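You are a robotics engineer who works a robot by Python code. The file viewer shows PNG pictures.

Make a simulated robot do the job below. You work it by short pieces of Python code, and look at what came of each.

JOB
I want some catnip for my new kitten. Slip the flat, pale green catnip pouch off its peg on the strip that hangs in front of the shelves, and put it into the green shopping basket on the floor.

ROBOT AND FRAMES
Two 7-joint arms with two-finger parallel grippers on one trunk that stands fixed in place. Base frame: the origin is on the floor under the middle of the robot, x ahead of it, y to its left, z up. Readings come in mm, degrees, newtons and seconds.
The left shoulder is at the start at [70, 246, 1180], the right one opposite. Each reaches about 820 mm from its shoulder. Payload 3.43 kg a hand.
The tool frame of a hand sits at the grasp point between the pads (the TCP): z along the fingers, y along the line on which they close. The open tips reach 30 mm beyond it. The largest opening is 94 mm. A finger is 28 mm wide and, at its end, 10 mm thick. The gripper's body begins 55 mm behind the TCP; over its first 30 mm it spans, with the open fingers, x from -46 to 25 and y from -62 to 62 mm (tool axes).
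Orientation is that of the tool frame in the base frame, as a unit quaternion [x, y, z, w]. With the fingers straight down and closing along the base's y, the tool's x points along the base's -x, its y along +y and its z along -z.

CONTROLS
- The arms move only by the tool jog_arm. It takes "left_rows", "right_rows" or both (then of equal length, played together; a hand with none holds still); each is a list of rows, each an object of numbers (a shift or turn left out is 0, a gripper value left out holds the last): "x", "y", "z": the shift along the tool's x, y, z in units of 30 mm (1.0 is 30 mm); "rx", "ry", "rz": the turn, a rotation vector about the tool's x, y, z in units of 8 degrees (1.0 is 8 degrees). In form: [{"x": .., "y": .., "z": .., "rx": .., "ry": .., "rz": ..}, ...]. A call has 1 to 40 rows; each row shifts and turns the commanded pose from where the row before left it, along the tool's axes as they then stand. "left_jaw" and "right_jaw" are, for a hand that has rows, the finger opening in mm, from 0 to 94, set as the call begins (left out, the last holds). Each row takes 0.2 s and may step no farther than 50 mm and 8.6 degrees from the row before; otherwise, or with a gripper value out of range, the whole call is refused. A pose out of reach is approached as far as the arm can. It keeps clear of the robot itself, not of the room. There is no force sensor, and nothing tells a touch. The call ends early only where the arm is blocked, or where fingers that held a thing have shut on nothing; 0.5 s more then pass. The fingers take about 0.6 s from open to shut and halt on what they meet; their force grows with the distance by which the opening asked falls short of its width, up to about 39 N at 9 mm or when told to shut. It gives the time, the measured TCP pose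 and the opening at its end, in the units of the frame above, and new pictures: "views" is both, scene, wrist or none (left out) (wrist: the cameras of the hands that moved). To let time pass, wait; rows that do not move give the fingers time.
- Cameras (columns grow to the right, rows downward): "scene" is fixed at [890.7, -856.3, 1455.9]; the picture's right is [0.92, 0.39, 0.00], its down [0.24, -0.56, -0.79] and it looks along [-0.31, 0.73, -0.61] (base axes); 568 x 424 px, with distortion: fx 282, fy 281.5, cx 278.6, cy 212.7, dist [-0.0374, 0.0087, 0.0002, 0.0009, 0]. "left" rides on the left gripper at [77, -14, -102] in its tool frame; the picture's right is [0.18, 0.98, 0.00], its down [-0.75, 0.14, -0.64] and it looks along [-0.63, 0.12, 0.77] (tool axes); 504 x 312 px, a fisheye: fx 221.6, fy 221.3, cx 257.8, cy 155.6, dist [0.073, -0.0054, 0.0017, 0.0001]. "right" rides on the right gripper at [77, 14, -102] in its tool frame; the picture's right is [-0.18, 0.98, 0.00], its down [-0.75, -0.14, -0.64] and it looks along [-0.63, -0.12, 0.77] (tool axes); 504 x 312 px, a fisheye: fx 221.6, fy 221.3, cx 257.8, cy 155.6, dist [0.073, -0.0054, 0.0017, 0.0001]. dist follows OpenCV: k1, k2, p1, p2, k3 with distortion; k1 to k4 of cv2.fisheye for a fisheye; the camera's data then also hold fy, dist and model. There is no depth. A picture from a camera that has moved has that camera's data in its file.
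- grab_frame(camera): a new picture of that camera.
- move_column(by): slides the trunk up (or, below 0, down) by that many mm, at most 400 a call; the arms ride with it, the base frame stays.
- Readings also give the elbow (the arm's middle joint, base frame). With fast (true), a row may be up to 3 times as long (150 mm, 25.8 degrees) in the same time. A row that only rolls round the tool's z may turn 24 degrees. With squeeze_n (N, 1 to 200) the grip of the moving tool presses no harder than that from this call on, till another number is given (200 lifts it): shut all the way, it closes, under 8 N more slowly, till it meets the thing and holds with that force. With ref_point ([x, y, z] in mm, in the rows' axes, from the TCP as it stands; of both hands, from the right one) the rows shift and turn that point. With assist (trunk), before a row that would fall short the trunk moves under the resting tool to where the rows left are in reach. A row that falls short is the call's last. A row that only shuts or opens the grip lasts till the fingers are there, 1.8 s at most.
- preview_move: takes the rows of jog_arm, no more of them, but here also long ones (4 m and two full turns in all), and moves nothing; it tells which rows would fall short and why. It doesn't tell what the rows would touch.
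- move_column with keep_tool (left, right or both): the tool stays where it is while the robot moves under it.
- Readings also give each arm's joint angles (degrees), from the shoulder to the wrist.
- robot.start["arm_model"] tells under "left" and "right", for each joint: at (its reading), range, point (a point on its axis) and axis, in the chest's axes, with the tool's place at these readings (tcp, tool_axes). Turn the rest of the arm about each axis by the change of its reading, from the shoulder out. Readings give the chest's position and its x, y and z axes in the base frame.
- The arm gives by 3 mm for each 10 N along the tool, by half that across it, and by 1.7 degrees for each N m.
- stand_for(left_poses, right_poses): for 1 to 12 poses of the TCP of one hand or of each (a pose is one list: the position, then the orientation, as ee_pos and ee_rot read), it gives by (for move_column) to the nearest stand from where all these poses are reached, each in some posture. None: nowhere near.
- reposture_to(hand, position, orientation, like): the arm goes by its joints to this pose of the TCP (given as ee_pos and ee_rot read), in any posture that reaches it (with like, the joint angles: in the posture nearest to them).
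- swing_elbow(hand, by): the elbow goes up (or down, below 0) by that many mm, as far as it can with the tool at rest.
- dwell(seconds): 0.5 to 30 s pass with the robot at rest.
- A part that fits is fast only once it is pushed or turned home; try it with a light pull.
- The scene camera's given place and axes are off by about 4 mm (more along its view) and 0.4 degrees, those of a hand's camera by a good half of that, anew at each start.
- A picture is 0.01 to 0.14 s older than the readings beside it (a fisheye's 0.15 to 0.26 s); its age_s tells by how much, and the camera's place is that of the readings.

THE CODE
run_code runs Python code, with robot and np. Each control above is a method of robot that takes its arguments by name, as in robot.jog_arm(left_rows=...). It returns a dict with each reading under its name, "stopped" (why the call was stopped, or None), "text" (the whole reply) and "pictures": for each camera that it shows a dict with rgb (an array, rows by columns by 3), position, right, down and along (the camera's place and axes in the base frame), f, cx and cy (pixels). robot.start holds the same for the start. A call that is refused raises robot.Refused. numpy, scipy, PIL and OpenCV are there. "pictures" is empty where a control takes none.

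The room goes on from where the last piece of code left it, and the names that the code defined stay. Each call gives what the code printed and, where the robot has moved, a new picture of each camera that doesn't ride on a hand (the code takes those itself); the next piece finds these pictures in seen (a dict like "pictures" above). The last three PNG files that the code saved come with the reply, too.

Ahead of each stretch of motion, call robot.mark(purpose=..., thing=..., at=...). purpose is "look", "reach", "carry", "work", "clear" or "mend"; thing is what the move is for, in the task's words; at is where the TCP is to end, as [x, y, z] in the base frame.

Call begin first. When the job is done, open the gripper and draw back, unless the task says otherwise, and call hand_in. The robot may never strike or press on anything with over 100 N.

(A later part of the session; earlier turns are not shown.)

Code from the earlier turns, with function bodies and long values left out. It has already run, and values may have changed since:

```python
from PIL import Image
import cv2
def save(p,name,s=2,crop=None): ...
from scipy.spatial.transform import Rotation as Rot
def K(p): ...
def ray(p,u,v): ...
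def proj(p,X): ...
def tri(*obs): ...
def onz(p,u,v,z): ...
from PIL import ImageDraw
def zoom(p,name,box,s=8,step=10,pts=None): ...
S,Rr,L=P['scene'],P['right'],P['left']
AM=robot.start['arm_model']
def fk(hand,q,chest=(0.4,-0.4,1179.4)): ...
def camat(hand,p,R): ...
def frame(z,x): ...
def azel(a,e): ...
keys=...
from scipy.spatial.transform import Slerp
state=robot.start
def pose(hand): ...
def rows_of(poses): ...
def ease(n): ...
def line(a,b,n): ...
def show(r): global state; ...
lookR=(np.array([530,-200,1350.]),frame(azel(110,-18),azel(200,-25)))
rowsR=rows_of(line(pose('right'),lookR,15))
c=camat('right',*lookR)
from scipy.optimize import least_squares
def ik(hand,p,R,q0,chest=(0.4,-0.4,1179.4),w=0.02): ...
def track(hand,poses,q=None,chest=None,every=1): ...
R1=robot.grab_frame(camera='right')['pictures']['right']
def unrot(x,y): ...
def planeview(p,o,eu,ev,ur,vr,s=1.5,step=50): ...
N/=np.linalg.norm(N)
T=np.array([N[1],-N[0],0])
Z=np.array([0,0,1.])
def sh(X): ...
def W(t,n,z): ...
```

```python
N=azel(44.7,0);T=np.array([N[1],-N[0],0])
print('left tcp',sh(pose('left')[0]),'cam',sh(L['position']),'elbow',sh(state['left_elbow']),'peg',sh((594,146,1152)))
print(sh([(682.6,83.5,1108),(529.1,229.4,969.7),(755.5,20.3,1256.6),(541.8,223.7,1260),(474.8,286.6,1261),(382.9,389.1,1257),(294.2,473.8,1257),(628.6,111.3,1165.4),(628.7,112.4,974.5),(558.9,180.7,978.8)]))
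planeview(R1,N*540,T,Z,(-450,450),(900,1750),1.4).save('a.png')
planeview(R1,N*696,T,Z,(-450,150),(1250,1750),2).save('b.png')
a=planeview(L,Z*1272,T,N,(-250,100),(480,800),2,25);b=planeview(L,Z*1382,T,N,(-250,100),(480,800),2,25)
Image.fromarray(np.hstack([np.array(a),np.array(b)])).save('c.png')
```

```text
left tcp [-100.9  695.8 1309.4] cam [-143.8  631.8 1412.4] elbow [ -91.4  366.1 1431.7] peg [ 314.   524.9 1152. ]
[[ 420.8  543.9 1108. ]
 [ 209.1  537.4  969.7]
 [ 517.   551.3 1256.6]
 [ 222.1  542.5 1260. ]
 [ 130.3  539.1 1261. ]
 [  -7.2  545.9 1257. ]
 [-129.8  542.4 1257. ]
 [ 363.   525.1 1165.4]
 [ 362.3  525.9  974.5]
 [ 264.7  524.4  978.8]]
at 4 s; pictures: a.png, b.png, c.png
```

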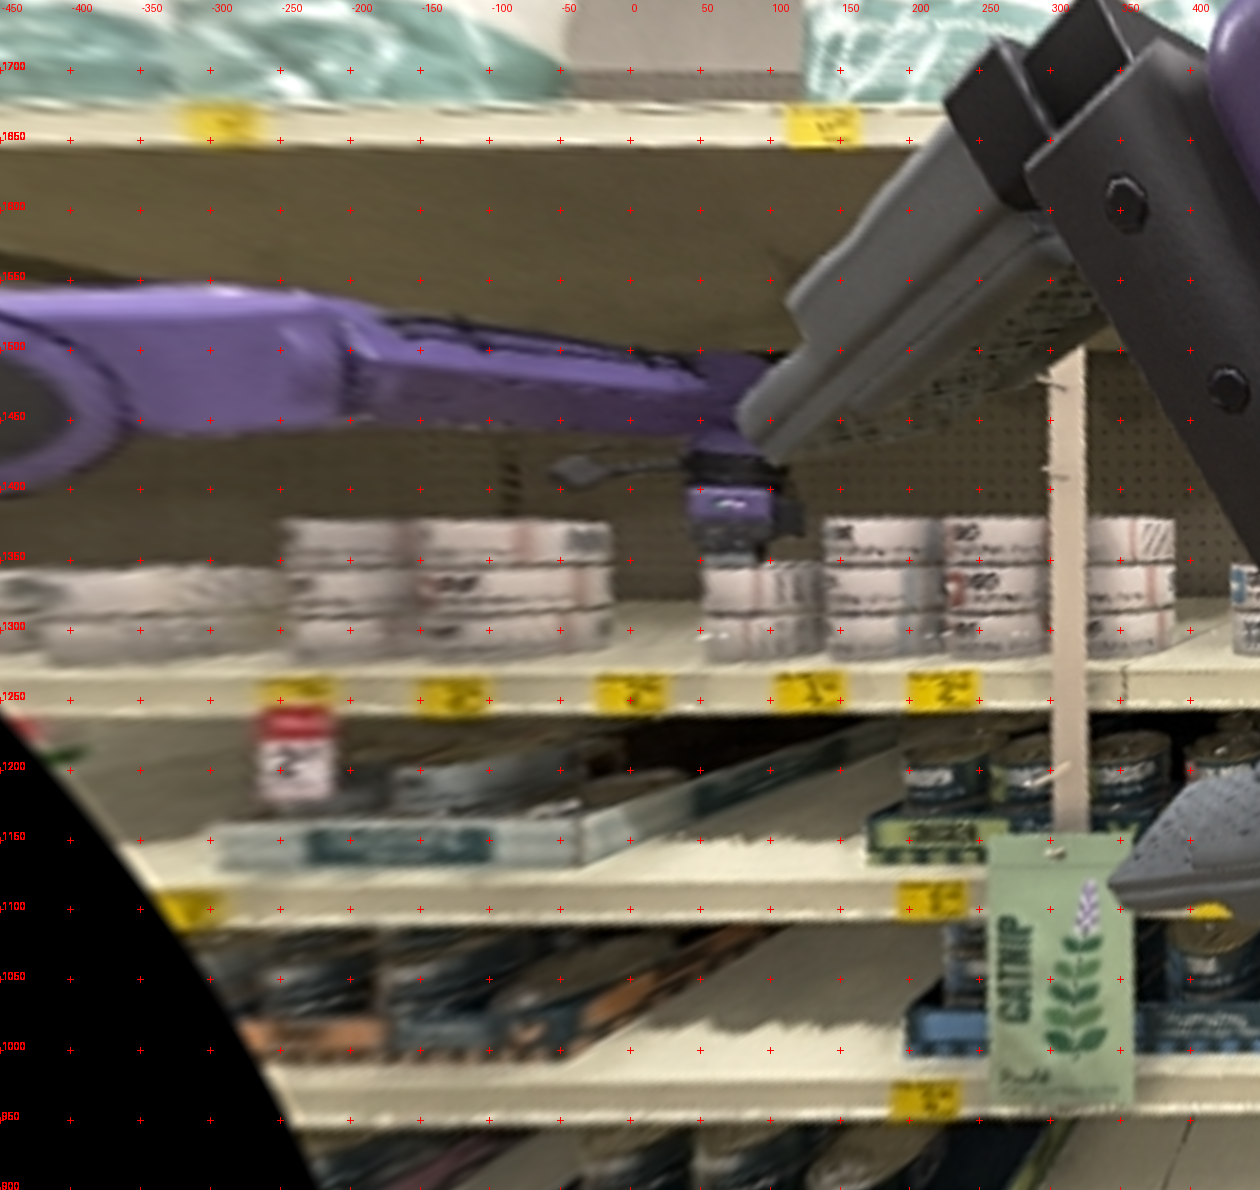

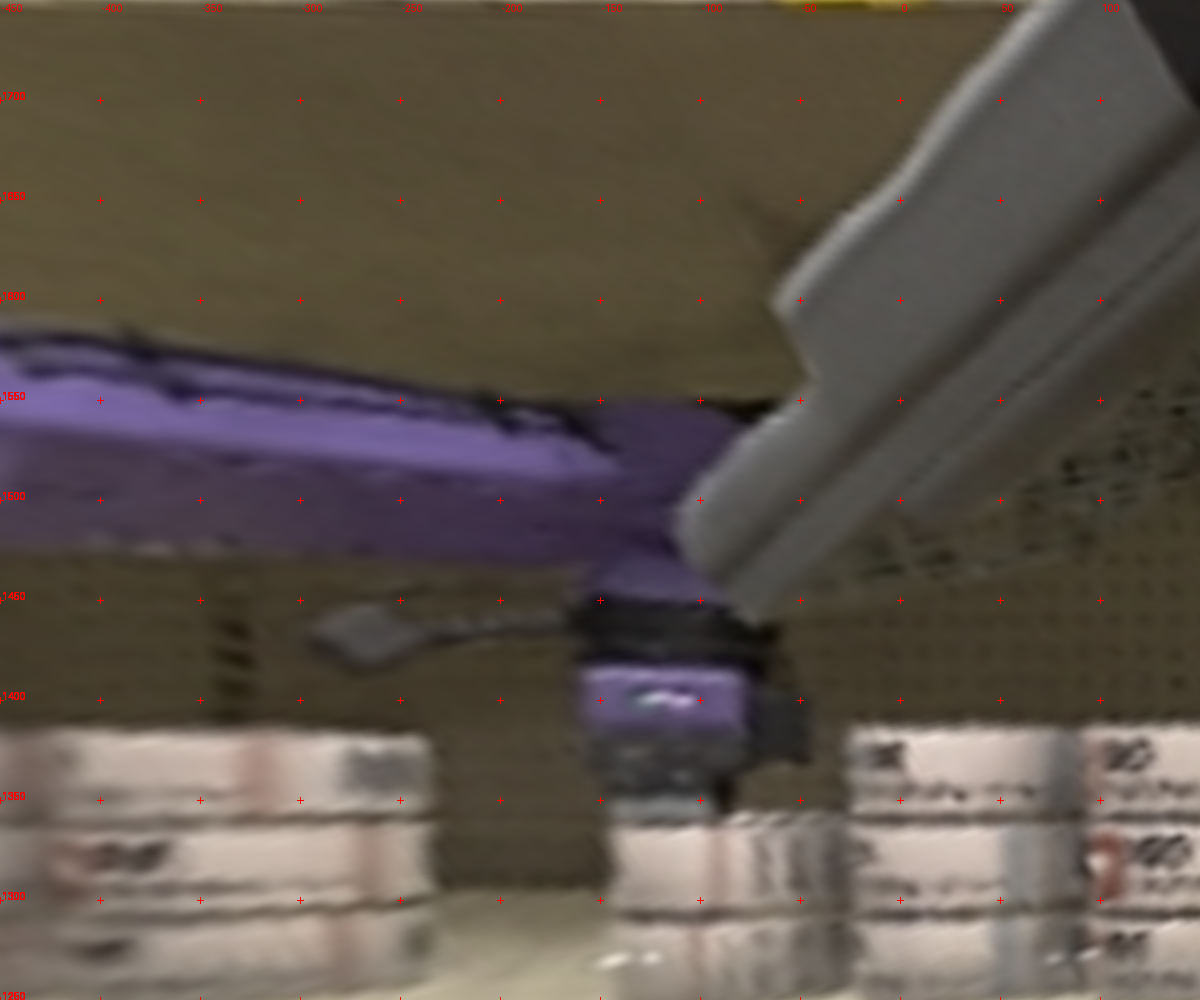

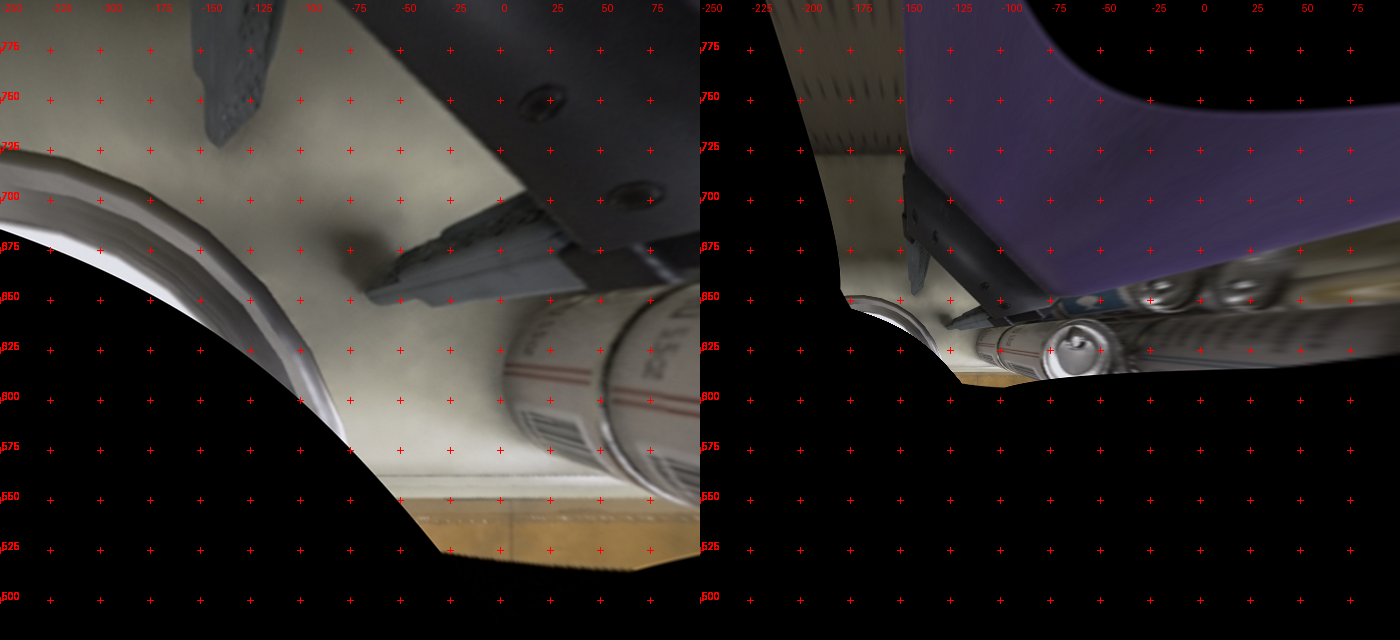

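```python
from scipy.interpolate import PchipInterpolator
from scipy.spatial.transform import RotationSpline
def Rh(az,el,roll=0):
    # fingers toward az/el, camera below (behind when pointing down); roll about tool z
    return frame(azel(az,el),azel(az,el-90))@Rot.from_euler('z',roll,degrees=True).as_matrix()
def path(keys_,start=None):
    k=np.array(keys_,float);f=PchipInterpolator(k[:,0],k[:,1:]);out=[]
    for i in range(int(k[0,0]),int(k[-1,0])+1):
        v=f(i);out.append((W(*v[:3]),Rh(*v[3:])))
    if start is not None: out[0]=start
    return out
def track(hand,poses,q=None,chest=None,every=1):
    q=state[hand+'_joint angles'] if q is None else q
    chest=state['chest position'] if chest is None else chest
    for i,(p,R) in enumerate(poses):
        q,e=ik(hand,p,R,q,chest);pts=fk(hand,q,chest)[2]
        if i%every==0 or i==len(poses)-1: print(i,sh(p).round(),q.round(),round(e,1),'elb',sh(pts[3]).round(),'wr',sh(pts[5]).round())
    return q
pa=path([(0,-101,696,1309.4,0,-90,0),(2,-94,693,1335,-6,-90,0),(5,-69,672,1366,-24,-90,0),(7,-65,630,1367,-30,-90,0),(12,-60,480,1367,-30,-90,0),(14,-35,440,1355,-30,-84,0),(20,85,430,1200,-30,-43,0),(26,170,455,1055,-30,-4,0),(28,180,465,1035,-30,0,0)],pose('left'))
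qq=track('left',pa,every=2)
rw=rows_of(pa);print(max(np.linalg.norm([r['x'],r['y'],r['z']]) for r in rw)*30,max(np.linalg.norm([r['rx'],r['ry'],r['rz']]) for r in rw)*8)
pv=robot.preview_move(left_rows=rw);print({k:v for k,v in pv.items() if k!='pictures'})
```

```text
0 [-101.  696. 1309.] [ 157.   11.  -48.   59.   50. -120.   -6.] 0.0 elb [ -93.  368. 1430.] wr [-101.  696. 1499.]
2 [ -94.  693. 1335.] [ 158.   13.  -45.   53.   53. -127.   -6.] 0.0 elb [ -97.  372. 1428.] wr [ -94.  693. 1525.]
4 [ -76.  682. 1360.] [ 158.   13.  -41.   49.   55. -134.  -10.] 0.0 elb [ -98.  369. 1430.] wr [ -76.  682. 1550.]
6 [ -67.  654. 1367.] [ 164.    9.  -40.   57.   52. -132.  -19.] 0.0 elb [ -98.  339. 1445.] wr [ -67.  654. 1557.]
8 [ -64.  603. 1367.] [ 170.   -2.  -44.   72.   53. -127.  -27.] 0.0 elb [ -83.  281. 1461.] wr [ -64.  603. 1557.]
10 [ -63.  538. 1367.] [ 170.  -19.  -57.   87.   66. -129.  -36.] 0.0 elb [ -30.  220. 1454.] wr [ -63.  538. 1557.]
12 [ -60.  480. 1367.] [ 170.  -23.  -60.   89.   78. -144.  -28.] 25.8 elb [ -18.  204. 1449.] wr [ -66.  517. 1562.]
14 [ -35.  440. 1355.] [ 170.  -23.  -59.   91.   95. -158.  -16.] 59.6 elb [ -17.  204. 1449.] wr [ -65.  520. 1553.]
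16 [   2.  434. 1318.] [ 170.  -23.  -56.   99.   94. -144.  -27.] 77.4 elb [ -16.  205. 1448.] wr [ -64.  533. 1502.]
18 [  46.  431. 1258.] [ 170.  -23.  -52.  116.   97. -123.  -52.] 88.2 elb [ -14.  205. 1448.] wr [ -75.  532. 1399.]
20 [  85.  430. 1200.] [ 170.  -23.  -45.  137.  112. -106.  -83.] 75.7 elb [ -10.  205. 1446.] wr [ -83.  489. 1281.]
22 [ 119.  434. 1146.] [ 170.  -23.  -32.  144.  127.  -93. -100.] 46.6 elb [  -4.  205. 1444.] wr [ -45.  458. 1227.]
24 [ 149.  444. 1093.] [ 151.  -21.  -25.  144.  164. -112. -112.] 38.4 elb [  50.  272. 1406.] wr [ -24.  449. 1131.]
26 [ 170.  455. 1055.] [ 146.   13.  -11.  144.  164. -102. -151.] 9.0 elb [ -45.  401. 1395.] wr [ -11.  415. 1061.]
28 [ 180.  465. 1035.] [ 139.   20.   -7.  141.  164. -103. -158.] 0.0 elb [ -59.  437. 1365.] wr [  -3.  415. 1035.]
38.19264950795402 7.748736675999596
{'stopped': None, 'text': "left hand would fall short: row 11, 12, 13, 14, 15, 16, 17, 18, 19, 20, 21, 22, 23, 24, 25, 26, 27, 28 (row 11: the arm would meet the robot's body; short by 29.0 mm and 0.0 degrees; another posture of the arm reaches the last pose; with assist the robot looks for a place from which the rows are in reach)", 'left hand would fall short': "row 11, 12, 13, 14, 15, 16, 17, 18, 19, 20, 21, 22, 23, 24, 25, 26, 27, 28 (row 11: the arm would meet the robot's body; short by 29.0 mm and 0.0 degrees; another posture of the arm reaches the last pose; with assist the robot looks for a place from which the rows are in reach)"}
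at 4 s; pictures: scene
```

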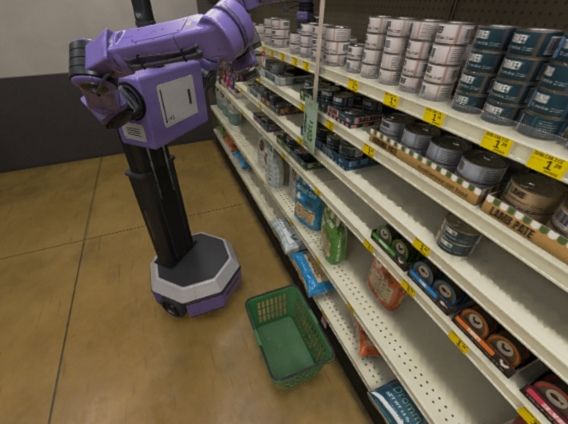

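```python
CH=np.array([0.5,-0.5,1179.3])
def swivel(pts):
    s,e,w=pts[1],pts[3],pts[5];a=(w-s)/np.linalg.norm(w-s);up=Z-a*a[2];up/=np.linalg.norm(up);lf=np.cross(up,a)
    return np.degrees(np.arctan2((e-s)@lf,(e-s)@up))
def iks(hand,p,R,sw,q0,chest):
    def f(q):
        pp,RR,pts=fk(hand,q,chest);return np.r_[pp-p,np.degrees(Rot.from_matrix(RR@R.T).as_rotvec())*3,((swivel(pts)-sw+180)%360-180)*2]
    r=least_squares(f,q0,method='lm');return (r.x+180)%360-180,np.linalg.norm(r.fun)
def survey(p,R,q0,chest=CH,sws=range(-20,200,20),hand='left'):
    rg=np.array(AM[hand]['range']);q=np.array(q0,float)
    for sw in sws:
        q,e=iks(hand,p,R,sw,q,chest);pts=fk(hand,q,chest)[2]
        print('  sw',sw,q.round(),'err',round(e,1),'margin',np.minimum(q-rg[:,0],rg[:,1]-q).min().round(),'elb',sh(pts[3]).round())
q0=state['left_joint angles'];print(swivel(fk('left',q0)[2]))
for k in [(-65,600,1367,-30,-90),(-60,500,1367,-30,-90),(50,470,1350,-30,-90),(150,450,1200,-30,-60),(180,465,1035,-30,0),(262,497,1035,-30,0)]:
    print(k);survey(W(*k[:3]),Rh(*k[3:]),q0)
```

```text
-11.5324289637444
(-65, 600, 1367, -30, -90)
  sw -20 [ 167.   -6.  -51.   73.   60. -128.  -31.] err 0.0 margin 3.0 elb [ -60.  279. 1458.]
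  sw 0 [ 175.    3.  -35.   73.   44. -126.  -21.] err 0.0 margin -5.0 elb [-116.  281. 1464.]
  sw 20 [-179.   15.  -21.   73.   31. -128.   -9.] err 0.0 margin -113.0 elb [-169.  297. 1458.]
  sw 40 [-176.   27.   -7.   73.   22. -135.    7.] err 0.0 margin -110.0 elb [-214.  324. 1438.]
  sw 60 [-176.   40.    9.   73.   18. -148.   26.] err 0.0 margin -110.0 elb [-245.  359. 1407.]
  sw 80 [ 179.   51.   27.   74.   36. -180.   64.] err 2.5 margin -16.0 elb [-260.  396. 1371.]
  sw 100 [ 178.   60.   37.   78.   29. -180.   69.] err 24.8 margin -16.0 elb [-277.  412. 1340.]
  sw 120 [ 174.   67.   49.   82.   24. -180.   73.] err 48.8 margin -16.0 elb [-286.  428. 1309.]
  sw 140 [ 165.   74.   65.   85.   19. -180.   76.] err 73.9 margin -16.0 elb [-290.  441. 1279.]
  sw 160 [ 145.   79.   91.   88.   15. -180.   78.] err 99.9 margin -16.0 elb [-288.  454. 1250.]
  sw 180 [ 111.   80.  131.   91.   11. -180.   79.] err 126.5 margin -16.0 elb [-281.  464. 1224.]
(-60, 500, 1367, -30, -90)
  sw -20 [-178.  -19.  -46.   93.   57. -127.  -30.] err 0.0 margin -112.0 elb [ -64.  178. 1460.]
  sw 0 [-168.   -7.  -31.   93.   44. -125.  -18.] err 0.0 margin -102.0 elb [-134.  185. 1468.]
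  sw 20 [-162.    7.  -18.   93.   33. -127.   -3.] err 0.0 margin -96.0 elb [-200.  210. 1460.]
  sw 40 [-159.   22.   -6.   93.   26. -134.   15.] err 0.0 margin -93.0 elb [-254.  252. 1439.]
  sw 60 [-159.   38.    7.   93.   25. -148.   38.] err 0.0 margin -93.0 elb [-288.  305. 1406.]
  sw 80 [-163.   52.   22.   94.   47. -180.   79.] err 2.6 margin -97.0 elb [-301.  359. 1367.]
  sw 100 [-163.   61.   29.   97.   42. -180.   85.] err 25.4 margin -97.0 elb [-313.  382. 1334.]
  sw 120 [-165.   69.   36.   99.   39. -180.   89.] err 49.1 margin -99.0 elb [-318.  402. 1303.]
  sw 140 [-170.   76.   47.  102.   36. -180.   93.] err 73.5 margin -104.0 elb [-318.  420. 1272.]
  sw 160 [ 174.   82.   69.  104.   34. -180.   97.] err 98.5 margin -16.0 elb [-314.  435. 1244.]
  sw 180 [ 119.   85.  129.  107.   31. -180.  100.] err 124.2 margin -16.0 elb [-306.  448. 1218.]
(50, 470, 1350, -30, -90)
  sw -20 [-174.  -17.  -23.   94.   55. -122.  -11.] err 0.0 margin -108.0 elb [ -77.  169. 1461.]
  sw 0 [-169.   -2.   -9.   94.   41. -120.    1.] err 0.0 margin -103.0 elb [-140.  202. 1469.]
  sw 20 [-169.   14.    3.   94.   29. -122.   16.] err 0.0 margin -103.0 elb [-192.  251. 1461.]
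  sw 40 [-171.   29.   17.   94.   21. -129.   34.] err 0.0 margin -105.0 elb [-226.  309. 1438.]
  sw 60 [-180.   43.   35.   94.   19. -142.   55.] err 0.0 margin -114.0 elb [-240.  370. 1403.]
  sw 80 [ 163.   53.   60.   94.   32. -169.   89.] err 0.0 margin -5.0 elb [-230.  426. 1360.]
  sw 100 [ 151.   60.   78.   97.   39. -180.  106.] err 21.5 margin -16.0 elb [-230.  452. 1325.]
  sw 120 [ 136.   64.   97.   99.   35. -180.  110.] err 46.2 margin -16.0 elb [-228.  470. 1293.]
  sw 140 [ 119.   66.  118.  102.   32. -180.  114.] err 71.5 margin -16.0 elb [-222.  485. 1261.]
  sw 160 [ 103.   65.  138.  104.   29. -180.  117.] err 97.4 margin -16.0 elb [-213.  495. 1232.]
  sw 180 [  90.   63.  155.  107.   27. -180.  119.] err 124.0 margin -16.0 elb [-202.  502. 1206.]
(150, 450, 1200, -30, -60)
  sw -20 [-167.  -19.   -9.  128.   63.  -62.  -48.] err 0.0 margin -101.0 elb [ -84.  134. 1454.]
  sw 0 [-165.   -1.   -2.  128.   36.  -51.  -33.] err 0.0 margin -99.0 elb [-157.  188. 1467.]
  sw 20 [-165.   18.    4.  128.    6.  -48.   -9.] err 0.0 margin -99.0 elb [-218.  255. 1454.]
  sw 40 [-168.   37.   12.  128.  -19.  -55.   16.] err 0.0 margin -102.0 elb [-259.  328. 1416.]
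  sw 60 [-177.   55.   25.  128.  -35.  -69.   36.] err 0.0 margin -111.0 elb [-276.  397. 1357.]
  sw 80 [157.  70.  55. 128. -43. -87.  51.] err 0.0 margin 13.0 elb [-267.  454. 1286.]
  sw 100 [  98.   71.  117.  128.  -45. -109.   65.] err 0.0 margin 16.0 elb [-232.  492. 1210.]
  sw 120 [  67.   57.  152.  128.  -41. -135.   81.] err 0.0 margin -5.0 elb [-177.  506. 1139.]
  sw 140 [  57.   42.  166.  128.  -11. -180.  119.] err 4.9 margin -19.0 elb [-118.  497. 1083.]
  sw 160 [  49.   36.  175.  130.  -16. -180.  114.] err 33.4 margin -28.0 elb [-105.  482. 1049.]
  sw 180 [  43.   29. -178.  133.  -21. -180.  108.] err 61.8 margin -31.0 elb [ -88.  460. 1015.]
(180, 465, 1035, -30, 0)
  sw -20 [ 134.  -11.  -13.  141. -164. -130. -122.] err 0.0 margin 0.0 elb [  68.  349. 1356.]
  sw 0 [ 138.    8.   -9.  141.  175. -113. -145.] err 0.0 margin -11.0 elb [  -8.  408. 1371.]
  sw 20 [ 140.   28.   -6.  141.  158.  -96. -166.] err 0.0 margin 3.0 elb [ -93.  452. 1356.]
  sw 40 [142.  47.  -4. 141. 144. -77. 177.] err 0.0 margin -5.0 elb [-178.  475. 1316.]
  sw 60 [144.  67.  -1. 141. 134. -59. 160.] err 0.0 margin 3.0 elb [-252.  474. 1253.]
  sw 80 [142.  87.   5. 141. 128. -40. 143.] err 0.0 margin 3.0 elb [-306.  451. 1176.]
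  sw 100 [149. 106.   1. 141. 131. -23. 118.] err 0.0 margin 3.0 elb [-334.  407. 1094.]
  sw 120 [ 151.  126.    3.  141. -179.  -11.   52.] err 0.0 margin -15.0 elb [-332.  348. 1017.]
  sw 140 [ 153.  146.    5.  141. -121.  -22.  -12.] err 0.0 margin 1.0 elb [-301.  281.  955.]
  sw 160 [ 155.  165.    8.  141. -107.  -40.  -28.] err 0.0 margin -18.0 elb [-244.  214.  914.]
  sw 180 [ 159. -175.   11.  141. -102.  -58.  -35.] err 0.0 margin -152.0 elb [-168.  156.  900.]
(262, 497, 1035, -30, 0)
  sw -20 [ 133.  -17.   -9.  127. -166. -111. -125.] err 0.0 margin -2.0 elb [  89.  325. 1348.]
  sw 0 [ 135.    2.   -2.  127.  178. -100. -145.] err 0.0 margin -14.0 elb [  27.  390. 1362.]
  sw 20 [ 134.   21.    5.  127.  164.  -87. -164.] err 0.0 margin -0.0 elb [ -44.  446. 1348.]
  sw 40 [131.  39.  14. 127. 153. -72. 178.] err 0.0 margin -6.0 elb [-115.  484. 1307.]
  sw 60 [120.  57.  28. 127. 145. -57. 160.] err 0.0 margin 12.0 elb [-179.  502. 1244.]
  sw 80 [ 90.  70.  62. 127. 141. -42. 140.] err 0.0 margin 17.0 elb [-226.  495. 1166.]
  sw 100 [ 34.  69. 123. 127. 146. -28. 112.] err 0.0 margin 17.0 elb [-253.  466. 1084.]
  sw 120 [  7.  55. 154. 127. 175. -19.  65.] err 0.0 margin -11.0 elb [-255.  418. 1007.]
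  sw 140 [  -2.   37.  167.  127. -143.  -23.   12.] err 0.0 margin -20.0 elb [-232.  356.  944.]
  sw 160 [  -5.   19.  176.  127. -123.  -36.  -15.] err 0.0 margin -29.0 elb [-186.  289.  903.]
  sw 180 [  -6.   -0. -178.  127. -116.  -51.  -28.] err 0.0 margin -31.0 elb [-125.  223.  888.]
at 4 s; pictures: none, as the robot has not moved
```

```python
rg=np.array(AM['left']['range'])
def best(p,R,q0,chest,sws=range(-30,90,10)):
    out=[];q=np.array(q0,float)
    for sw in sws:
        q,e=iks('left',p,R,sw,q,chest);q=np.where(q<rg[:,0]-40,q+360,q)
        if e<1: out.append((sw,int(np.minimum(q-rg[:,0],rg[:,1]-q).min())))
    return out
for dz in [0,55,80]:
    print('trunk',dz)
    for k in [(-62,600,1362),(-58,550,1362),(-45,520,1362),(-10,495,1355),(40,470,1330),(100,455,1280)]:
        print(k,best(W(*k),Rh(-20,-90),q0,CH+Z*dz))
print('other wrist branch')
for dz in [0,55]:
  for k in [(180,465,1035,-30,0),(262,497,1035,-30,0),(262,420,1050,-30,0)]:
    print(dz,k);survey(W(*k[:3]),Rh(*k[3:]),[135,0,0,130,-50,100,-20],CH+Z*dz,sws=range(-20,60,20))
```

```text
trunk 0
(-62, 600, 1362) [(-30, 8), (-20, 3), (-10, -1), (0, -5), (10, -8), (20, -11), (30, -13), (40, -14), (50, -14), (60, -14), (70, -12)]
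(-58, 550, 1362) [(-30, 1), (-20, -4), (-10, -9), (0, -13), (10, -17), (20, -19), (30, -21), (40, -23), (50, -23), (60, -23), (70, -21), (80, -17)]
(-45, 520, 1362) [(-30, -3), (-20, -9), (-10, -14), (0, -18), (10, -21), (20, -23), (30, -25), (40, -26), (50, -26), (60, -25), (70, -23), (80, -19)]
(-10, 495, 1355) [(-30, -8), (-20, -13), (-10, -17), (0, -21), (10, -23), (20, -25), (30, -26), (40, -26), (50, -24), (60, -22), (70, -18), (80, -11)]
(40, 470, 1330) [(-30, -13), (-20, -17), (-10, -20), (0, -22), (10, -23), (20, -23), (30, -23), (40, -21), (50, -18), (60, -14), (70, -6), (80, 3)]
(100, 455, 1280) [(-30, -14), (-20, -16), (-10, -17), (0, -18), (10, -17), (20, -16), (30, -14), (40, -11), (50, -6), (60, 0), (70, 10), (80, 19)]
trunk 55
(-62, 600, 1362) [(-30, 8), (-20, 2), (-10, -2), (0, -7), (10, -10), (20, -14), (30, -16), (40, -18), (50, -19), (60, -19), (70, -18), (80, -15)]
(-58, 550, 1362) [(-30, 1), (-20, -4), (-10, -10), (0, -15), (10, -18), (20, -22), (30, -24), (40, -26), (50, -27), (60, -28), (70, -27), (80, -24)]
(-45, 520, 1362) [(-30, -3), (-20, -9), (-10, -15), (0, -19), (10, -23), (20, -26), (30, -28), (40, -30), (50, -30), (60, -30), (70, -29), (80, -25)]
(-10, 495, 1355) [(-30, -9), (-20, -14), (-10, -19), (0, -22), (10, -25), (20, -27), (30, -28), (40, -28), (50, -28), (60, -26), (70, -23), (80, -16)]
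(40, 470, 1330) [(-30, -14), (-20, -18), (-10, -21), (0, -23), (10, -24), (20, -24), (30, -24), (40, -23), (50, -20), (60, -16), (70, -9), (80, 1)]
(100, 455, 1280) [(-30, -13), (-20, -15), (-10, -16), (0, -17), (10, -17), (20, -16), (30, -14), (40, -10), (50, -6), (60, 0), (70, 11), (80, 25)]
trunk 80
(-62, 600, 1362) [(-30, 9), (-20, 2), (-10, -2), (0, -7), (10, -11), (20, -14), (30, -17), (40, -19), (50, -20), (60, -21), (70, -20), (80, -18)]
(-58, 550, 1362) [(-30, 1), (-20, -4), (-10, -10), (0, -15), (10, -19), (20, -22), (30, -25), (40, -27), (50, -29), (60, -30), (70, -29), (80, -28)]
(-45, 520, 1362) [(-30, -3), (-20, -9), (-10, -15), (0, -19), (10, -23), (20, -26), (30, -29), (40, -31), (50, -32), (60, -32), (70, -31), (80, -29)]
(-10, 495, 1355) [(-30, -9), (-20, -14), (-10, -19), (0, -22), (10, -25), (20, -27), (30, -29), (40, -29), (50, -29), (60, -28), (70, -25), (80, -19)]
(40, 470, 1330) [(-30, -14), (-20, -18), (-10, -20), (0, -22), (10, -24), (20, -24), (30, -24), (40, -23), (50, -21), (60, -17), (70, -10), (80, 0)]
(100, 455, 1280) [(-30, -12), (-20, -14), (-10, -15), (0, -16), (10, -16), (20, -15), (30, -13), (40, -10), (50, -5), (60, 1), (70, 11), (80, 26)]
other wrist branch
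0 (180, 465, 1035, -30, 0)
  sw -20 [134. -11. -13. 141. -77. 130. -35.] err 0.0 margin 3.0 elb [  68.  349. 1356.]
  sw 0 [138.   8.  -9. 141. -80. 113. -40.] err 0.0 margin 3.0 elb [  -8.  408. 1371.]
  sw 20 [140.  28.  -6. 141. -80.  96. -43.] err 0.0 margin 3.0 elb [ -93.  452. 1356.]
  sw 40 [142.  47.  -4. 141. -80.  77. -47.] err 0.0 margin 3.0 elb [-178.  475. 1316.]
0 (262, 497, 1035, -30, 0)
  sw -20 [133. -17.  -9. 127. -58. 111. -17.] err 0.0 margin 6.0 elb [  89.  325. 1348.]
  sw 0 [135.   2.  -2. 127. -64. 100. -26.] err 0.0 margin 17.0 elb [  27.  390. 1362.]
  sw 20 [134.  21.   5. 127. -66.  87. -35.] err 0.0 margin 17.0 elb [ -44.  446. 1348.]
  sw 40 [131.  39.  14. 127. -67.  72. -42.] err 0.0 margin 17.0 elb [-115.  484. 1307.]
0 (262, 420, 1050, -30, 0)
  sw -20 [143. -25.   3. 138. -48. 113. -20.] err 0.0 margin -2.0 elb [  93.  263. 1368.]
  sw 0 [141.  -6.   7. 138. -54. 106. -33.] err 0.0 margin 6.0 elb [  44.  344. 1383.]
  sw 20 [137.  13.  12. 138. -58.  97. -44.] err 0.0 margin 6.0 elb [ -18.  417. 1368.]
  sw 40 [132.  32.  18. 138. -60.  85. -55.] err 0.0 margin 6.0 elb [ -84.  471. 1326.]
55 (180, 465, 1035, -30, 0)
  sw -20 [121.  -9. -12. 134. -81. 138. -45.] err 0.0 margin 10.0 elb [  86.  382. 1357.]
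  sw 0 [124.  10.  -7. 134. -84. 121. -48.] err 0.0 margin 10.0 elb [  13.  440. 1369.]
  sw 20 [126.  29.  -2. 134. -85. 102. -50.] err 0.0 margin 10.0 elb [ -71.  481. 1357.]
  sw 40 [125.  49.   3. 134. -86.  83. -52.] err 0.0 margin 10.0 elb [-157.  499. 1322.]
55 (262, 497, 1035, -30, 0)
  sw -20 [121. -16. -10. 121. -59. 117. -23.] err 0.0 margin 7.0 elb [ 107.  350. 1355.]
  sw 0 [123.   2.  -1. 121. -66. 107. -32.] err 0.0 margin 23.0 elb [  49.  414. 1368.]
  sw 20 [122.  20.   7. 121. -71.  93. -39.] err 0.0 margin 23.0 elb [ -21.  466. 1355.]
  sw 40 [118.  38.  17. 121. -73.  78. -45.] err 0.0 margin 23.0 elb [ -94.  500. 1318.]
55 (262, 420, 1050, -30, 0)
  sw -20 [129. -27.   0. 132. -50. 122. -27.] err 0.0 margin -4.0 elb [ 122.  288. 1373.]
  sw 0 [128.  -8.   6. 132. -59. 116. -40.] err 0.0 margin 12.0 elb [  76.  368. 1386.]
  sw 20 [125.  11.  12. 132. -64. 105. -50.] err 0.0 margin 12.0 elb [  15.  437. 1373.]
  sw 40 [119.  30.  19. 132. -67.  92. -58.] err 0.0 margin 12.0 elb [ -55.  487. 1335.]
at 4 s; pictures: none, as the robot has not moved
```

```python
def fkw(Q):
    m=AM['left'];n=len(Q);R=np.tile(np.eye(3),(n,1,1));t=np.zeros((n,3));pts=[]
    for i in range(7):
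        a=np.array(m['axis'][i]);a=a/np.linalg.norm(a);p=np.array(m['point'][i])
        pts.append(R@p+t)
        Ri=Rot.from_rotvec(np.outer(np.radians(Q[:,i]-m['at'][i]),a)).as_matrix()
        t=t+np.einsum('nij,nj->ni',R,p-Ri@p);R=R@Ri
    return R@np.array(m['tcp'])+t,R@np.array(m['tool_axes']).T,np.stack(pts,1)
rng=np.random.default_rng(0)
Q=rng.uniform([100,-20,-100,20,0,0,0],[168,75,100,142,0,0,0],(1500000,7))
_,_,pp=fkw(Q);wr=sh(pp[:,5]+CH);el=sh(pp[:,3]+CH)
for z in [1550,1450,1350,1250,1150]:
    print('z',z,'(min J1 with elbow n<460 and J2>-15 / J2 there)');print('    ',*['%7d'%t for t in range(-100,301,50)])
    for n in range(620,399,-30):
        row=[]
        for t in range(-100,301,50):
            m=(abs(wr[:,2]-z)<12)&(abs(wr[:,1]-n)<6)&(abs(wr[:,0]-t)<10)&(el[:,1]<460)&(Q[:,1]>-15)&(Q[:,1]<40)
            row.append('%3d/%3d'%tuple(Q[m][Q[m][:,0].argmin()][:2]) if m.any() else '      .')
        print(n,' ',*row)
```

```text
z 1550 (min J1 with elbow n<460 and J2>-15 / J2 there)
        -100     -50       0      50     100     150     200     250     300
620   136/ -9 135/-12 129/-14 129/-13 132/-13 125/-13 130/ 16       .       .
590   136/-14 159/-12 160/-12 155/-13 146/ 39 131/ 30 125/ 19       .       .
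560   165/-14       .       .       . 155/ 37 144/ 32 124/ 26 123/-14       .
530         .       .       .       . 156/ 39 134/ 37 125/ 25 123/ 20       .
500         .       .       .       . 165/ 39 139/ 37 127/ 29 124/ 18 125/  3
470         .       .       .       .       . 133/ 38 129/ 27 127/ 18 125/  6
440         .       .       .       . 166/ 39 142/ 39 129/ 28 127/ 20 125/  7
410         .       .       .       .       . 134/ 36 130/ 30 133/ 19 125/  9
z 1450 (min J1 with elbow n<460 and J2>-15 / J2 there)
        -100     -50       0      50     100     150     200     250     300
620   159/ -7 154/-13 160/ -9 161/ -7 152/-12 140/ 39 135/ 30 113/ 19       .
590   160/-14 164/-14 166/-10 164/-11 162/-10 150/ 34 135/ 35 124/ 25 112/ 11
560         .       .       .       . 166/-12 149/ 38 135/ 36 124/ 25 113/ 19
530         .       .       .       .       . 155/ 36 135/ 36 128/ 29 114/ 16
500         .       .       .       .       . 155/ 39 138/ 36 127/ 28 117/ 18
470         .       .       .       .       . 164/ 34 143/ 36 130/ 29 120/ 20
440         .       .       .       .       . 167/ 35 137/ 37 129/ 32 118/ 23
410         .       .       .       .       . 160/ 38 135/ 38 128/ 29 119/ 19
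z 1350 (min J1 with elbow n<460 and J2>-15 / J2 there)
        -100     -50       0      50     100     150     200     250     300
620   146/-13 151/-14 154/-11 153/-14 150/-14 145/ 36 134/ 32 127/ 23 106/ 18
590   158/-14 161/-13 160/-14 159/-13 156/-13 152/ 37 140/ 33 129/ 26 118/ 19
560   166/-14       .       . 167/ -9 163/-14 154/ 36 139/ 37 131/ 30 122/ 22
530         .       .       .       .       . 158/ 36 140/ 39 139/ 24 124/ 21
500         .       .       .       .       . 161/ 33 149/ 33 140/ 29 124/ 23
470         .       .       .       .       . 162/ 39 148/ 36 143/ 26 129/ 24
440         .       .       .       .       . 163/ 38 144/ 37 134/ 32 138/ 18
410         .       .       .       .       . 161/ 37 141/ 38 135/ 32 122/ 24
z 1250 (min J1 with elbow n<460 and J2>-15 / J2 there)
        -100     -50       0      50     100     150     200     250     300
620   138/-11 143/-11 142/-14 145/-12 143/-13 139/-12 134/ 27 128/ 19 113/ 16
590   142/-12 155/ -7 152/-12 154/ -2 150/ -6 143/ 39 138/ 30 133/ 17 118/ 19
560   147/-14 158/-11 156/-14 156/-11 154/-11 149/ 36 139/ 33 130/ 26 119/ 20
530   160/-14 162/-14 162/-13 159/-14 161/ 38 150/ 37 142/ 34 134/ 26 121/ 21
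500   167/-11       .       .       . 163/-14 150/ 39 146/ 32 133/ 30 123/ 22
470         .       .       .       . 165/ 39 155/ 32 140/ 37 136/ 29 126/ 22
440         .       .       .       .       . 158/ 29 141/ 37 131/ 29 123/ 23
410         .       .       .       . 167/ 38 155/ 39 139/ 36 139/ 24 124/ 23
z 1150 (min J1 with elbow n<460 and J2>-15 / J2 there)
        -100     -50       0      50     100     150     200     250     300
620   110/-14 127/-11 128/-12 130/-14 133/ -6 131/ -8 127/ -8 119/ 17 109/ 13
590   129/-10 128/-14 133/-14 136/-14 137/ -8 136/-12 133/ -3 123/ 18 113/ 15
560   127/-14 138/-14 143/-12 146/  0 142/ -9 138/ 31 133/ 20 126/ 19 115/ 15
530   134/-13 141/-14 146/-10 148/-11 145/-13 140/ 30 133/ 24 126/ 21 116/ 18
500   142/-12 148/-11 150/-11 150/ -8 148/ 31 140/ 32 136/ 24 125/ 23 121/ 14
470         . 150/-14 154/-13 155/-12 151/ 36 146/ 28 135/ 28 128/ 23 120/ 20
440         .       .       . 158/ -3 149/ 39 142/ 33 135/ 30 129/ 21 120/ 17
410         .       .       . 160/ 34 146/ 38 142/ 33 133/ 27 123/ 23 129/  6
at 4 s; pictures: none, as the robot has not moved
```

```python
from scipy.interpolate import BSpline
M3=np.stack([T,N,Z],0)
def sdbox(X,lo,hi):
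    lo=np.array(lo,float);hi=np.array(hi,float);d=np.maximum(lo-X,X-hi)
    return np.linalg.norm(np.maximum(d,0),axis=-1)+np.minimum(d.max(-1),0)
OB={'row2':((-3,650,1200),(900,1000,1385)),'two':((0,563,1200),(90,652,1349)),'threeR':((85,563,1200),(900,652,1385)),'threeL':((-900,563,1200),(-128,655,1385)),
 'fence':((-900,558,1200),(900,566,1308)),'shelves':((-2000,540,0),(2000,1000,1272)),'upper':((-2000,538,1646),(2000,1000,2200)),'strip':((298,505,1100),(328,542,1700)),'pouch':((263,515,972),(365,540,1168))}
def spheres(Q,g,chest=CH):
    p,R,pts=fkw(Q)
    h=[(x,s*(g/2+7),z,8) for s in(-1,1) for z in(-45,-22,0,22) for x in (-7,7)]+[(x,y,z,2) for x in(-46,-10,25) for y in(-62,-30,0,30,62) for z in(-55,-85)]+[(88,-16,-118,26),(0,0,-130,48),(0,0,-190,54)]
    h=np.array(h,float);X=p[:,None]+np.einsum('nij,kj->nki',R,h[:,:3])
    arm=np.stack([pts[:,4]*(1-a)+pts[:,5]*a for a in(0,.33,.66)]+[pts[:,3]],1)
    X=np.concatenate([X,arm],1)+chest;r=np.r_[h[:,3],58,50,48,70]
    return X@M3.T,r,p+chest,R
def Rg(al,be):
    al,be=np.radians([al,be]);Np=N*np.cos(be)-Z*np.sin(be)
    return frame(T*np.cos(al)+Np*np.sin(al),-Z*np.cos(be)-N*np.sin(be))
qs,_=ik('left',*pose('left'),state['left_joint angles'],CH)
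pre=(W(200,468,1038),Rg(14,8))
qe,e=iks('left',*pre,8,[135,0,0,130,-50,100,-20],CH);print(qe,e)
ks=[qs];q=qs
for w_,az,el_,sw in [((-130,640,1555),-25,-55,-20),((-60,610,1550),-50,-38,-20),((90,580,1540),-70,-38,0),((200,470,1480),-65,-42,20),((200,420,1250),-50,-38,20)]:
    R=Rh(az,el_);q,e=iks('left',W(*w_)+190*R[:,2],R,sw,q,CH);print(q.round(),round(e,1));ks.append(q)
ks.append(qe);ks=np.array(ks)
nc=14;ss=np.linspace(0,1,70);kn=np.r_[[0]*3,np.linspace(0,1,nc-2),[1]*3];B=BSpline(kn,np.eye(nc),3)(ss)
C0=PchipInterpolator([0,.15,.28,.4,.52,.68,1],ks)(np.array([kn[i+1:i+4].mean() for i in range(nc)]))
G=64
lo=rg[:,0]+6;hi=rg[:,1]-6;lo[1]=-10;lo[5]=-145;hi[0]=164
def res(x):
    C=np.vstack([qs,x.reshape(-1,7),qe]);Q=B@C;X,r,p,R=spheres(Q,G)
    out=[(np.diff(Q,axis=0)*[1,1,1,1,.5,.5,.5]).ravel()*.5,np.diff(Q,2,axis=0).ravel()*2,np.diff(p,axis=0).ravel()*.15,np.diff(p,2,axis=0).ravel()*.5,np.diff(R,axis=0).ravel()*20]
    for k,(a,b) in OB.items():
        d=(sdbox(X,a,b)-r).min(1);m=np.full(len(ss),34. if k=='upper' else 24.)
        if k=='shelves': m=np.minimum(np.minimum(3+ss*400,35),18+(1-ss)*200)
        if k in('strip','pouch'): m=np.minimum(50,25+(1-ss)*200)
        out.append(np.maximum(m-d,0)*1.5)
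    out+= [np.maximum(lo-Q,0).ravel()*3,np.maximum(Q-hi,0).ravel()*3]
    return np.concatenate(out)
sol=least_squares(res,C0[1:-1].ravel(),max_nfev=80)
C=np.vstack([qs,sol.x.reshape(-1,7),qe]);sp=BSpline(kn,C,3)
Qp=sp(np.linspace(0,1,37));X,r,p,R=spheres(Qp,G)
for i in range(37):
    ds={k:(sdbox(X[i],a,b)-r).min() for k,(a,b) in OB.items()};k=min(ds,key=ds.get);z=R[i][:,2]
    print(i,sh(p[i]).round(),round(np.degrees(np.arctan2(z[1],z[0]))),round(np.degrees(np.arcsin(np.clip(z[2],-1,1)))),Qp[i].round(),'wr',X[i,-5].round(),'el',X[i,-1].round(),k,round(ds[k]))
pa=[(p[i],Rot.from_matrix(R[i]).as_matrix()) for i in range(37)];pa[0]=pose('left')
rw=rows_of(pa)
def mx(rw): return max(np.linalg.norm([r['x'],r['y'],r['z']]) for r in rw)*30,max(np.linalg.norm([r['rx'],r['ry'],r['rz']]) for r in rw)*8
print(mx(rw),robot.preview_move(left_rows=rw)['text'])
```

```text
[140.33791724  14.00308268  -5.71917965 138.62034304 -75.22691697  99.87278969 -27.8191739 ] 3.369656915252061e-13
[ 161.    3.  -60.   64.   90. -118.  -35.] 0.0
[ 165.   -5.  -51.   72.  113. -127.  -39.] 0.0
[ 168.    3.  -13.   68.   87. -111.  -43.] 0.0
[168.  12.  23.  83.  41. -68. -37.] 0.0
[159.  13.  23. 115.  63. -15. -91.] 0.0
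0 [-101.  696. 1309.] -90 -90 [ 157.   11.  -48.   59.   50. -120.   -6.] wr [-101.  696. 1499.] el [ -93.  368. 1430.] shelves 7
1 [ -98.  700. 1333.] -14 -82 [ 159.   11.  -51.   57.   57. -120.  -11.] wr [-120.  687. 1522.] el [ -98.  364. 1433.] threeL 23
2 [ -91.  699. 1353.] -18 -75 [ 160.   11.  -53.   56.   65. -120.  -16.] wr [-134.  677. 1537.] el [-102.  359. 1436.] threeL 26
3 [ -83.  695. 1370.] -22 -69 [ 161.   11.  -55.   56.   72. -121.  -20.] wr [-147.  668. 1547.] el [-105.  353. 1439.] threeL 33
4 [ -75.  692. 1387.] -26 -61 [ 162.   11.  -57.   57.   80. -122.  -24.] wr [-161.  662. 1553.] el [-110.  350. 1441.] row2 31
5 [ -67.  688. 1402.] -29 -54 [ 163.   11.  -59.   57.   89. -124.  -26.] wr [-174.  657. 1557.] el [-114.  347. 1442.] row2 24
6 [ -57.  683. 1417.] -33 -48 [ 164.   11.  -59.   57.   96. -126.  -27.] wr [-182.  655. 1558.] el [-118.  346. 1443.] row2 25
7 [ -40.  677. 1430.] -37 -42 [ 164.   12.  -58.   57.  103. -128.  -27.] wr [-179.  656. 1558.] el [-120.  346. 1443.] row2 27
8 [ -17.  667. 1440.] -42 -39 [ 164.   12.  -55.   56.  107. -131.  -24.] wr [-166.  659. 1558.] el [-119.  347. 1442.] row2 23
9 [  12.  654. 1446.] -49 -36 [ 164.   12.  -50.   55.  110. -133.  -19.] wr [-143.  664. 1556.] el [-118.  349. 1441.] row2 27
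10 [  44.  637. 1449.] -57 -33 [ 164.   13.  -43.   55.  112. -136.  -14.] wr [-113.  668. 1553.] el [-118.  352. 1440.] row2 28
11 [  76.  615. 1452.] -65 -30 [ 164.   15.  -34.   55.  112. -138.   -8.] wr [ -78.  671. 1547.] el [-118.  356. 1438.] threeR 29
12 [ 105.  588. 1454.] -75 -27 [ 164.   16.  -24.   55.  111. -139.   -3.] wr [ -42.  670. 1540.] el [-120.  361. 1436.] threeR 29
13 [ 131.  557. 1455.] -84 -23 [ 164.   19.  -14.   57.  109. -140.    1.] wr [  -6.  665. 1529.] el [-124.  366. 1433.] threeR 29
14 [ 151.  523. 1454.] -92 -19 [ 164.   21.   -4.   61.  107. -139.    3.] wr [  29.  655. 1515.] el [-130.  371. 1430.] threeR 32
15 [ 168.  486. 1453.] -100 -15 [ 164.   24.    5.   66.  104. -137.    2.] wr [  62.  637. 1500.] el [-136.  376. 1427.] threeR 24
16 [ 182.  447. 1449.] -107 -12 [ 164.   26.   13.   72.   99. -132.   -2.] wr [  94.  610. 1488.] el [-142.  379. 1424.] threeR 23
17 [ 197.  408. 1441.] -111 -11 [ 164.   27.   20.   77.   93. -126.  -10.] wr [ 121.  579. 1478.] el [-144.  380. 1424.] threeR 38
18 [ 216.  374. 1425.] -113 -12 [ 164.   28.   25.   83.   86. -117.  -21.] wr [ 144.  546. 1466.] el [-144.  379. 1424.] threeR 29
19 [ 238.  347. 1402.] -111 -14 [ 164.   27.   27.   88.   79. -107.  -34.] wr [ 163.  516. 1447.] el [-141.  376. 1426.] threeR 24
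20 [ 262.  329. 1371.] -108 -15 [164.  26.  28.  94.  75. -95. -48.] wr [ 177.  493. 1419.] el [-137.  373. 1429.] threeR 24
21 [ 286.  322. 1334.] -102 -15 [164.  24.  27. 100.  74. -83. -60.] wr [ 184.  475. 1382.] el [-130.  369. 1431.] threeR 34
22 [ 308.  325. 1293.] -94 -15 [164.  22.  25. 106.  74. -71. -71.] wr [ 186.  461. 1344.] el [-123.  364. 1434.] threeR 48
23 [ 323.  332. 1251.] -84 -18 [164.  20.  23. 111.  77. -58. -81.] wr [ 183.  446. 1309.] el [-115.  358. 1437.] shelves 47
24 [ 332.  341. 1211.] -75 -22 [164.  17.  22. 116.  80. -46. -89.] wr [ 180.  429. 1283.] el [-106.  350. 1441.] shelves 58
25 [ 334.  349. 1174.] -67 -28 [164.  15.  22. 120.  83. -34. -95.] wr [ 178.  410. 1263.] el [ -96.  341. 1444.] strip 66
26 [ 330.  357. 1138.] -58 -35 [164.  12.  23. 123.  84. -22. -98.] wr [ 178.  391. 1247.] el [ -86.  333. 1446.] strip 67
27 [ 320.  364. 1104.] -49 -42 [163.  10.  25. 125.  82. -10. -98.] wr [ 180.  373. 1232.] el [ -75.  327. 1446.] strip 69
28 [ 308.  374. 1074.] -38 -48 [161.   8.  26. 126.  78.   2. -94.] wr [ 181.  357. 1216.] el [ -63.  326. 1444.] strip 65
29 [ 291.  384. 1046.] -26 -52 [159.   7.  28. 128.  70.  14. -88.] wr [ 180.  345. 1195.] el [ -50.  330. 1439.] strip 65
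30 [ 272.  397. 1017.] -14 -52 [155.   7.  28. 130.  59.  25. -80.] wr [ 173.  337. 1168.] el [ -37.  342. 1430.] pouch 65
31 [252. 410. 990.] -6 -50 [150.   8.  28. 133.  44.  36. -71.] wr [ 159.  333. 1137.] el [ -26.  360. 1416.] pouch 54
32 [237. 425. 971.] -3 -45 [145.   9.  25. 135.  26.  48. -62.] wr [ 138.  334. 1105.] el [ -16.  379. 1400.] pouch 47
33 [228. 442. 962.] -5 -37 [141.  10.  20. 137.   4.  60. -52.] wr [ 112.  343. 1075.] el [ -11.  396. 1383.] pouch 42
34 [224. 456. 968.] -12 -26 [138.  11.  13. 138. -21.  73. -43.] wr [  82.  361. 1051.] el [  -9.  409. 1371.] shelves 31
35 [217. 464. 993.] -21 -14 [137.  12.   4. 139. -48.  86. -35.] wr [  50.  387. 1039.] el [ -16.  417. 1367.] shelves 23
36 [ 200.  468. 1038.] -31 -2 [140.  14.  -6. 139. -75. 100. -28.] wr [  16.  422. 1044.] el [ -35.  417. 1376.] shelves 17
(np.float64(48.456406298911126), np.float64(16.53910905212241)) left hand would fall short: row 30, 31, 32, 33, 34, 35, 36 (row 30: the arm would meet the robot's body; short by 23.0 mm and 5.0 degrees; another posture of the arm reaches the last pose; with assist the robot looks for a place from which the rows are in reach)
at 4 s; pictures: scene
```

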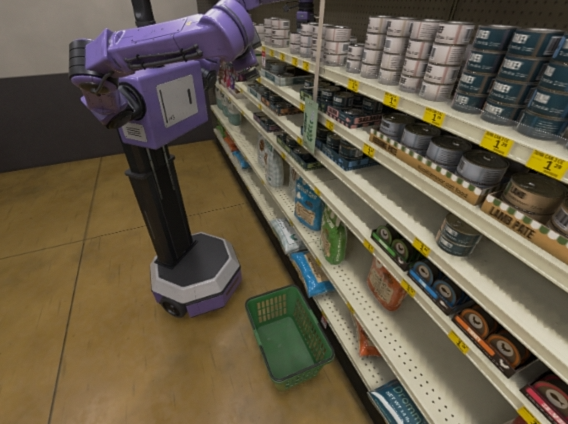

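```python
ks2=ks.copy();ks2[4,4:]=[35,-68,-30];ks2[5,4:]=[-20,-15,-15]
gv=np.array([kn[i+1:i+4].mean() for i in range(nc)])
C0=PchipInterpolator([0,.17,.32,.45,.58,.75,1],ks2)(gv)
def res(x):
    C=np.vstack([qs,x.reshape(-1,7),qe]);Q=B@C;X,r,p,R=spheres(Q,G)
    out=[(np.diff(Q,axis=0)*[1,1,1,1,.5,.5,.5]).ravel()*.4,np.diff(Q,2,axis=0).ravel()*2,np.diff(p,axis=0).ravel()*.2,np.diff(p,2,axis=0).ravel()*.8,np.diff(R,axis=0).ravel()*60,np.diff(R,2,axis=0).ravel()*150]
    for k,(a,b) in OB.items():
        d=(sdbox(X,a,b)-r).min(1);m=np.full(len(ss),34. if k=='upper' else 26.)
        if k=='threeR': m[:]=34
        if k=='shelves': m=np.minimum(np.minimum(3+ss*400,35),18+(1-ss)*200)
        if k in('strip','pouch'): m=np.minimum(50,25+(1-ss)*200)
        out.append(np.maximum(m-d,0)*2)
    out+= [np.maximum(lo-Q,0).ravel()*3,np.maximum(Q-hi,0).ravel()*3]
    return np.concatenate(out)
sol=least_squares(res,C0[1:-1].ravel(),max_nfev=200)
C=np.vstack([qs,sol.x.reshape(-1,7),qe]);sp=BSpline(kn,C,3)
def sample(n):
    global Qp
    s=np.linspace(0,1,600);p,R,_=fkw(sp(s));Rr_=Rot.from_matrix(R)
    ds=np.hypot(np.linalg.norm(np.diff(p,axis=0),axis=1)/40,np.degrees((Rr_[:-1].inv()*Rr_[1:]).magnitude())/7)
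    ds*=np.interp(s[:-1],[0,.03,.4,.6,.95,1],[2,1.3,1.3,1,1,2])
    cs=np.r_[0,np.cumsum(ds)];Qp=sp(np.interp(np.linspace(0,cs[-1],n+1),cs,s));X,r,p,R=spheres(Qp,G)
    for i in range(n+1):
        d={k:(sdbox(X[i],a,b)-r).min() for k,(a,b) in OB.items()};k=min(d,key=d.get);z=R[i][:,2]
        if i%2==0: print(i,sh(p[i]).round(),round(np.degrees(np.arctan2(z[1],z[0]))),round(np.degrees(np.arcsin(np.clip(z[2],-1,1)))),Qp[i].round(),'wr',X[i,-5].round(),'el',X[i,-1].round(),k,round(d[k]))
    pa=[(p[i],Rot.from_matrix(R[i]).as_matrix()) for i in range(n+1)];pa[0]=pose('left');return pa
pa=sample(60);rw=rows_of(pa);print(sol.cost,mx(rw))
print(robot.preview_move(left_rows=rows_of(pa[:40:2]+pa[40:]))['text'])
```

```text
0 [-101.  696. 1309.] -90 -90 [ 157.   11.  -48.   59.   50. -120.   -6.] wr [-101.  696. 1499.] el [ -93.  368. 1430.] shelves 7
2 [-100.  701. 1326.] -28 -85 [ 158.   13.  -49.   56.   57. -123.   -6.] wr [-116.  696. 1515.] el [-100.  372. 1428.] shelves 22
4 [ -95.  703. 1346.] -30 -78 [ 158.   14.  -51.   52.   65. -126.   -5.] wr [-133.  693. 1532.] el [-108.  375. 1427.] threeL 27
6 [ -87.  702. 1365.] -33 -71 [ 159.   15.  -53.   49.   74. -129.   -4.] wr [-148.  688. 1544.] el [-115.  375. 1427.] threeL 35
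8 [ -79.  697. 1382.] -36 -64 [ 160.   16.  -54.   49.   83. -132.   -3.] wr [-162.  683. 1552.] el [-121.  373. 1428.] row2 30
10 [ -72.  690. 1398.] -38 -56 [ 161.   16.  -56.   49.   92. -134.   -2.] wr [-177.  677. 1556.] el [-126.  369. 1431.] row2 25
12 [ -65.  680. 1414.] -40 -49 [ 162.   15.  -58.   51.  101. -136.   -1.] wr [-189.  670. 1558.] el [-129.  363. 1434.] row2 31
14 [ -53.  669. 1430.] -43 -42 [ 163.   14.  -59.   54.  110. -138.   -1.] wr [-193.  662. 1558.] el [-127.  355. 1439.] upper 34
16 [ -30.  654. 1445.] -46 -37 [ 164.   11.  -59.   57.  118. -140.    1.] wr [-183.  654. 1558.] el [-119.  345. 1443.] row2 28
18 [   1.  636. 1456.] -49 -33 [ 164.    8.  -58.   60.  125. -141.    3.] wr [-159.  647. 1558.] el [-106.  335. 1447.] row2 28
20 [  35.  617. 1463.] -53 -30 [ 164.    5.  -55.   63.  129. -143.    6.] wr [-129.  641. 1558.] el [ -93.  325. 1450.] upper 34
22 [  69.  597. 1468.] -58 -28 [ 164.    2.  -52.   64.  133. -143.    9.] wr [ -95.  634. 1558.] el [ -81.  316. 1452.] upper 34
24 [ 103.  577. 1471.] -63 -27 [ 164.    0.  -47.   65.  134. -143.   12.] wr [ -58.  628. 1558.] el [ -72.  310. 1452.] upper 34
26 [ 135.  557. 1470.] -68 -28 [ 164.   -0.  -41.   64.  131. -142.   15.] wr [ -19.  623. 1558.] el [ -67.  308. 1452.] upper 34
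28 [ 167.  538. 1466.] -74 -29 [ 164.    1.  -32.   62.  124. -138.   17.] wr [  21.  617. 1558.] el [ -67.  311. 1451.] threeR 34
30 [ 196.  518. 1459.] -79 -32 [ 164.    4.  -20.   60.  110. -132.   19.] wr [  62.  608. 1558.] el [ -73.  320. 1449.] upper 34
32 [ 218.  494. 1447.] -84 -35 [ 164.   10.   -3.   59.   91. -125.   23.] wr [  97.  592. 1557.] el [ -88.  336. 1445.] upper 35
34 [ 230.  463. 1434.] -89 -41 [ 164.   18.   17.   62.   66. -117.   29.] wr [ 125.  562. 1558.] el [-111.  354. 1439.] upper 34
36 [ 240.  422. 1417.] -88 -46 [ 164.   25.   35.   71.   42. -106.   36.] wr [ 144.  511. 1555.] el [-134.  368. 1431.] upper 41
38 [ 259.  384. 1387.] -83 -50 [164.  29.  44.  81.  25. -93.  38.] wr [ 163.  458. 1533.] el [-145.  374. 1428.] strip 49
40 [ 288.  364. 1348.] -75 -51 [164.  28.  45.  90.  15. -77.  34.] wr [ 183.  424. 1495.] el [-142.  371. 1430.] strip 52
42 [ 315.  361. 1304.] -67 -49 [164.  25.  42.  97.   8. -61.  27.] wr [ 200.  406. 1448.] el [-133.  365. 1433.] strip 50
44 [ 334.  363. 1258.] -59 -46 [164.  23.  39. 105.   3. -44.  19.] wr [ 206.  394. 1395.] el [-126.  360. 1436.] strip 51
46 [ 341.  365. 1212.] -53 -41 [164.  22.  35. 113.  -4. -25.  11.] wr [ 199.  384. 1338.] el [-120.  359. 1437.] strip 55
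48 [ 337.  370. 1168.] -47 -36 [163.  21.  32. 122. -11.  -5.   4.] wr [ 183.  376. 1279.] el [-114.  362. 1435.] strip 56
50 [ 326.  380. 1126.] -43 -30 [159.  20.  27. 129. -21.  16.  -3.] wr [ 161.  374. 1220.] el [-102.  371. 1429.] strip 52
52 [ 309.  392. 1087.] -40 -23 [154.  19.  22. 134. -33.  37.  -9.] wr [ 135.  377. 1161.] el [ -83.  386. 1416.] pouch 53
54 [ 283.  406. 1054.] -39 -16 [148.  18.  15. 137. -47.  58. -15.] wr [ 101.  384. 1106.] el [ -62.  403. 1399.] pouch 53
56 [ 247.  426. 1035.] -36 -9 [143.  16.   6. 139. -62.  79. -22.] wr [  62.  397. 1066.] el [ -45.  414. 1384.] pouch 38
58 [ 218.  449. 1034.] -34 -5 [141.  15.  -1. 139. -71.  92. -26.] wr [  33.  411. 1049.] el [ -38.  417. 1378.] pouch 30
60 [ 200.  468. 1038.] -31 -2 [140.  14.  -6. 139. -75. 100. -28.] wr [  16.  422. 1044.] el [ -35.  417. 1376.] shelves 17
1603.6335355885103 (np.float64(26.783870620473778), np.float64(3.7999668144767074))
left hand would fall short: row 19, 20, 21, 22, 23, 24, 25, 26, 27, 28, 29, 30, 31, 32, 33, 34, 35, 36, 37, 38, 39, 40 (row 19: the arm would meet the robot's body; short by 37.0 mm and 4.0 degrees; another posture of the arm reaches the last pose; with assist the robot looks for a place from which the rows are in reach)
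at 4 s; pictures: scene
```

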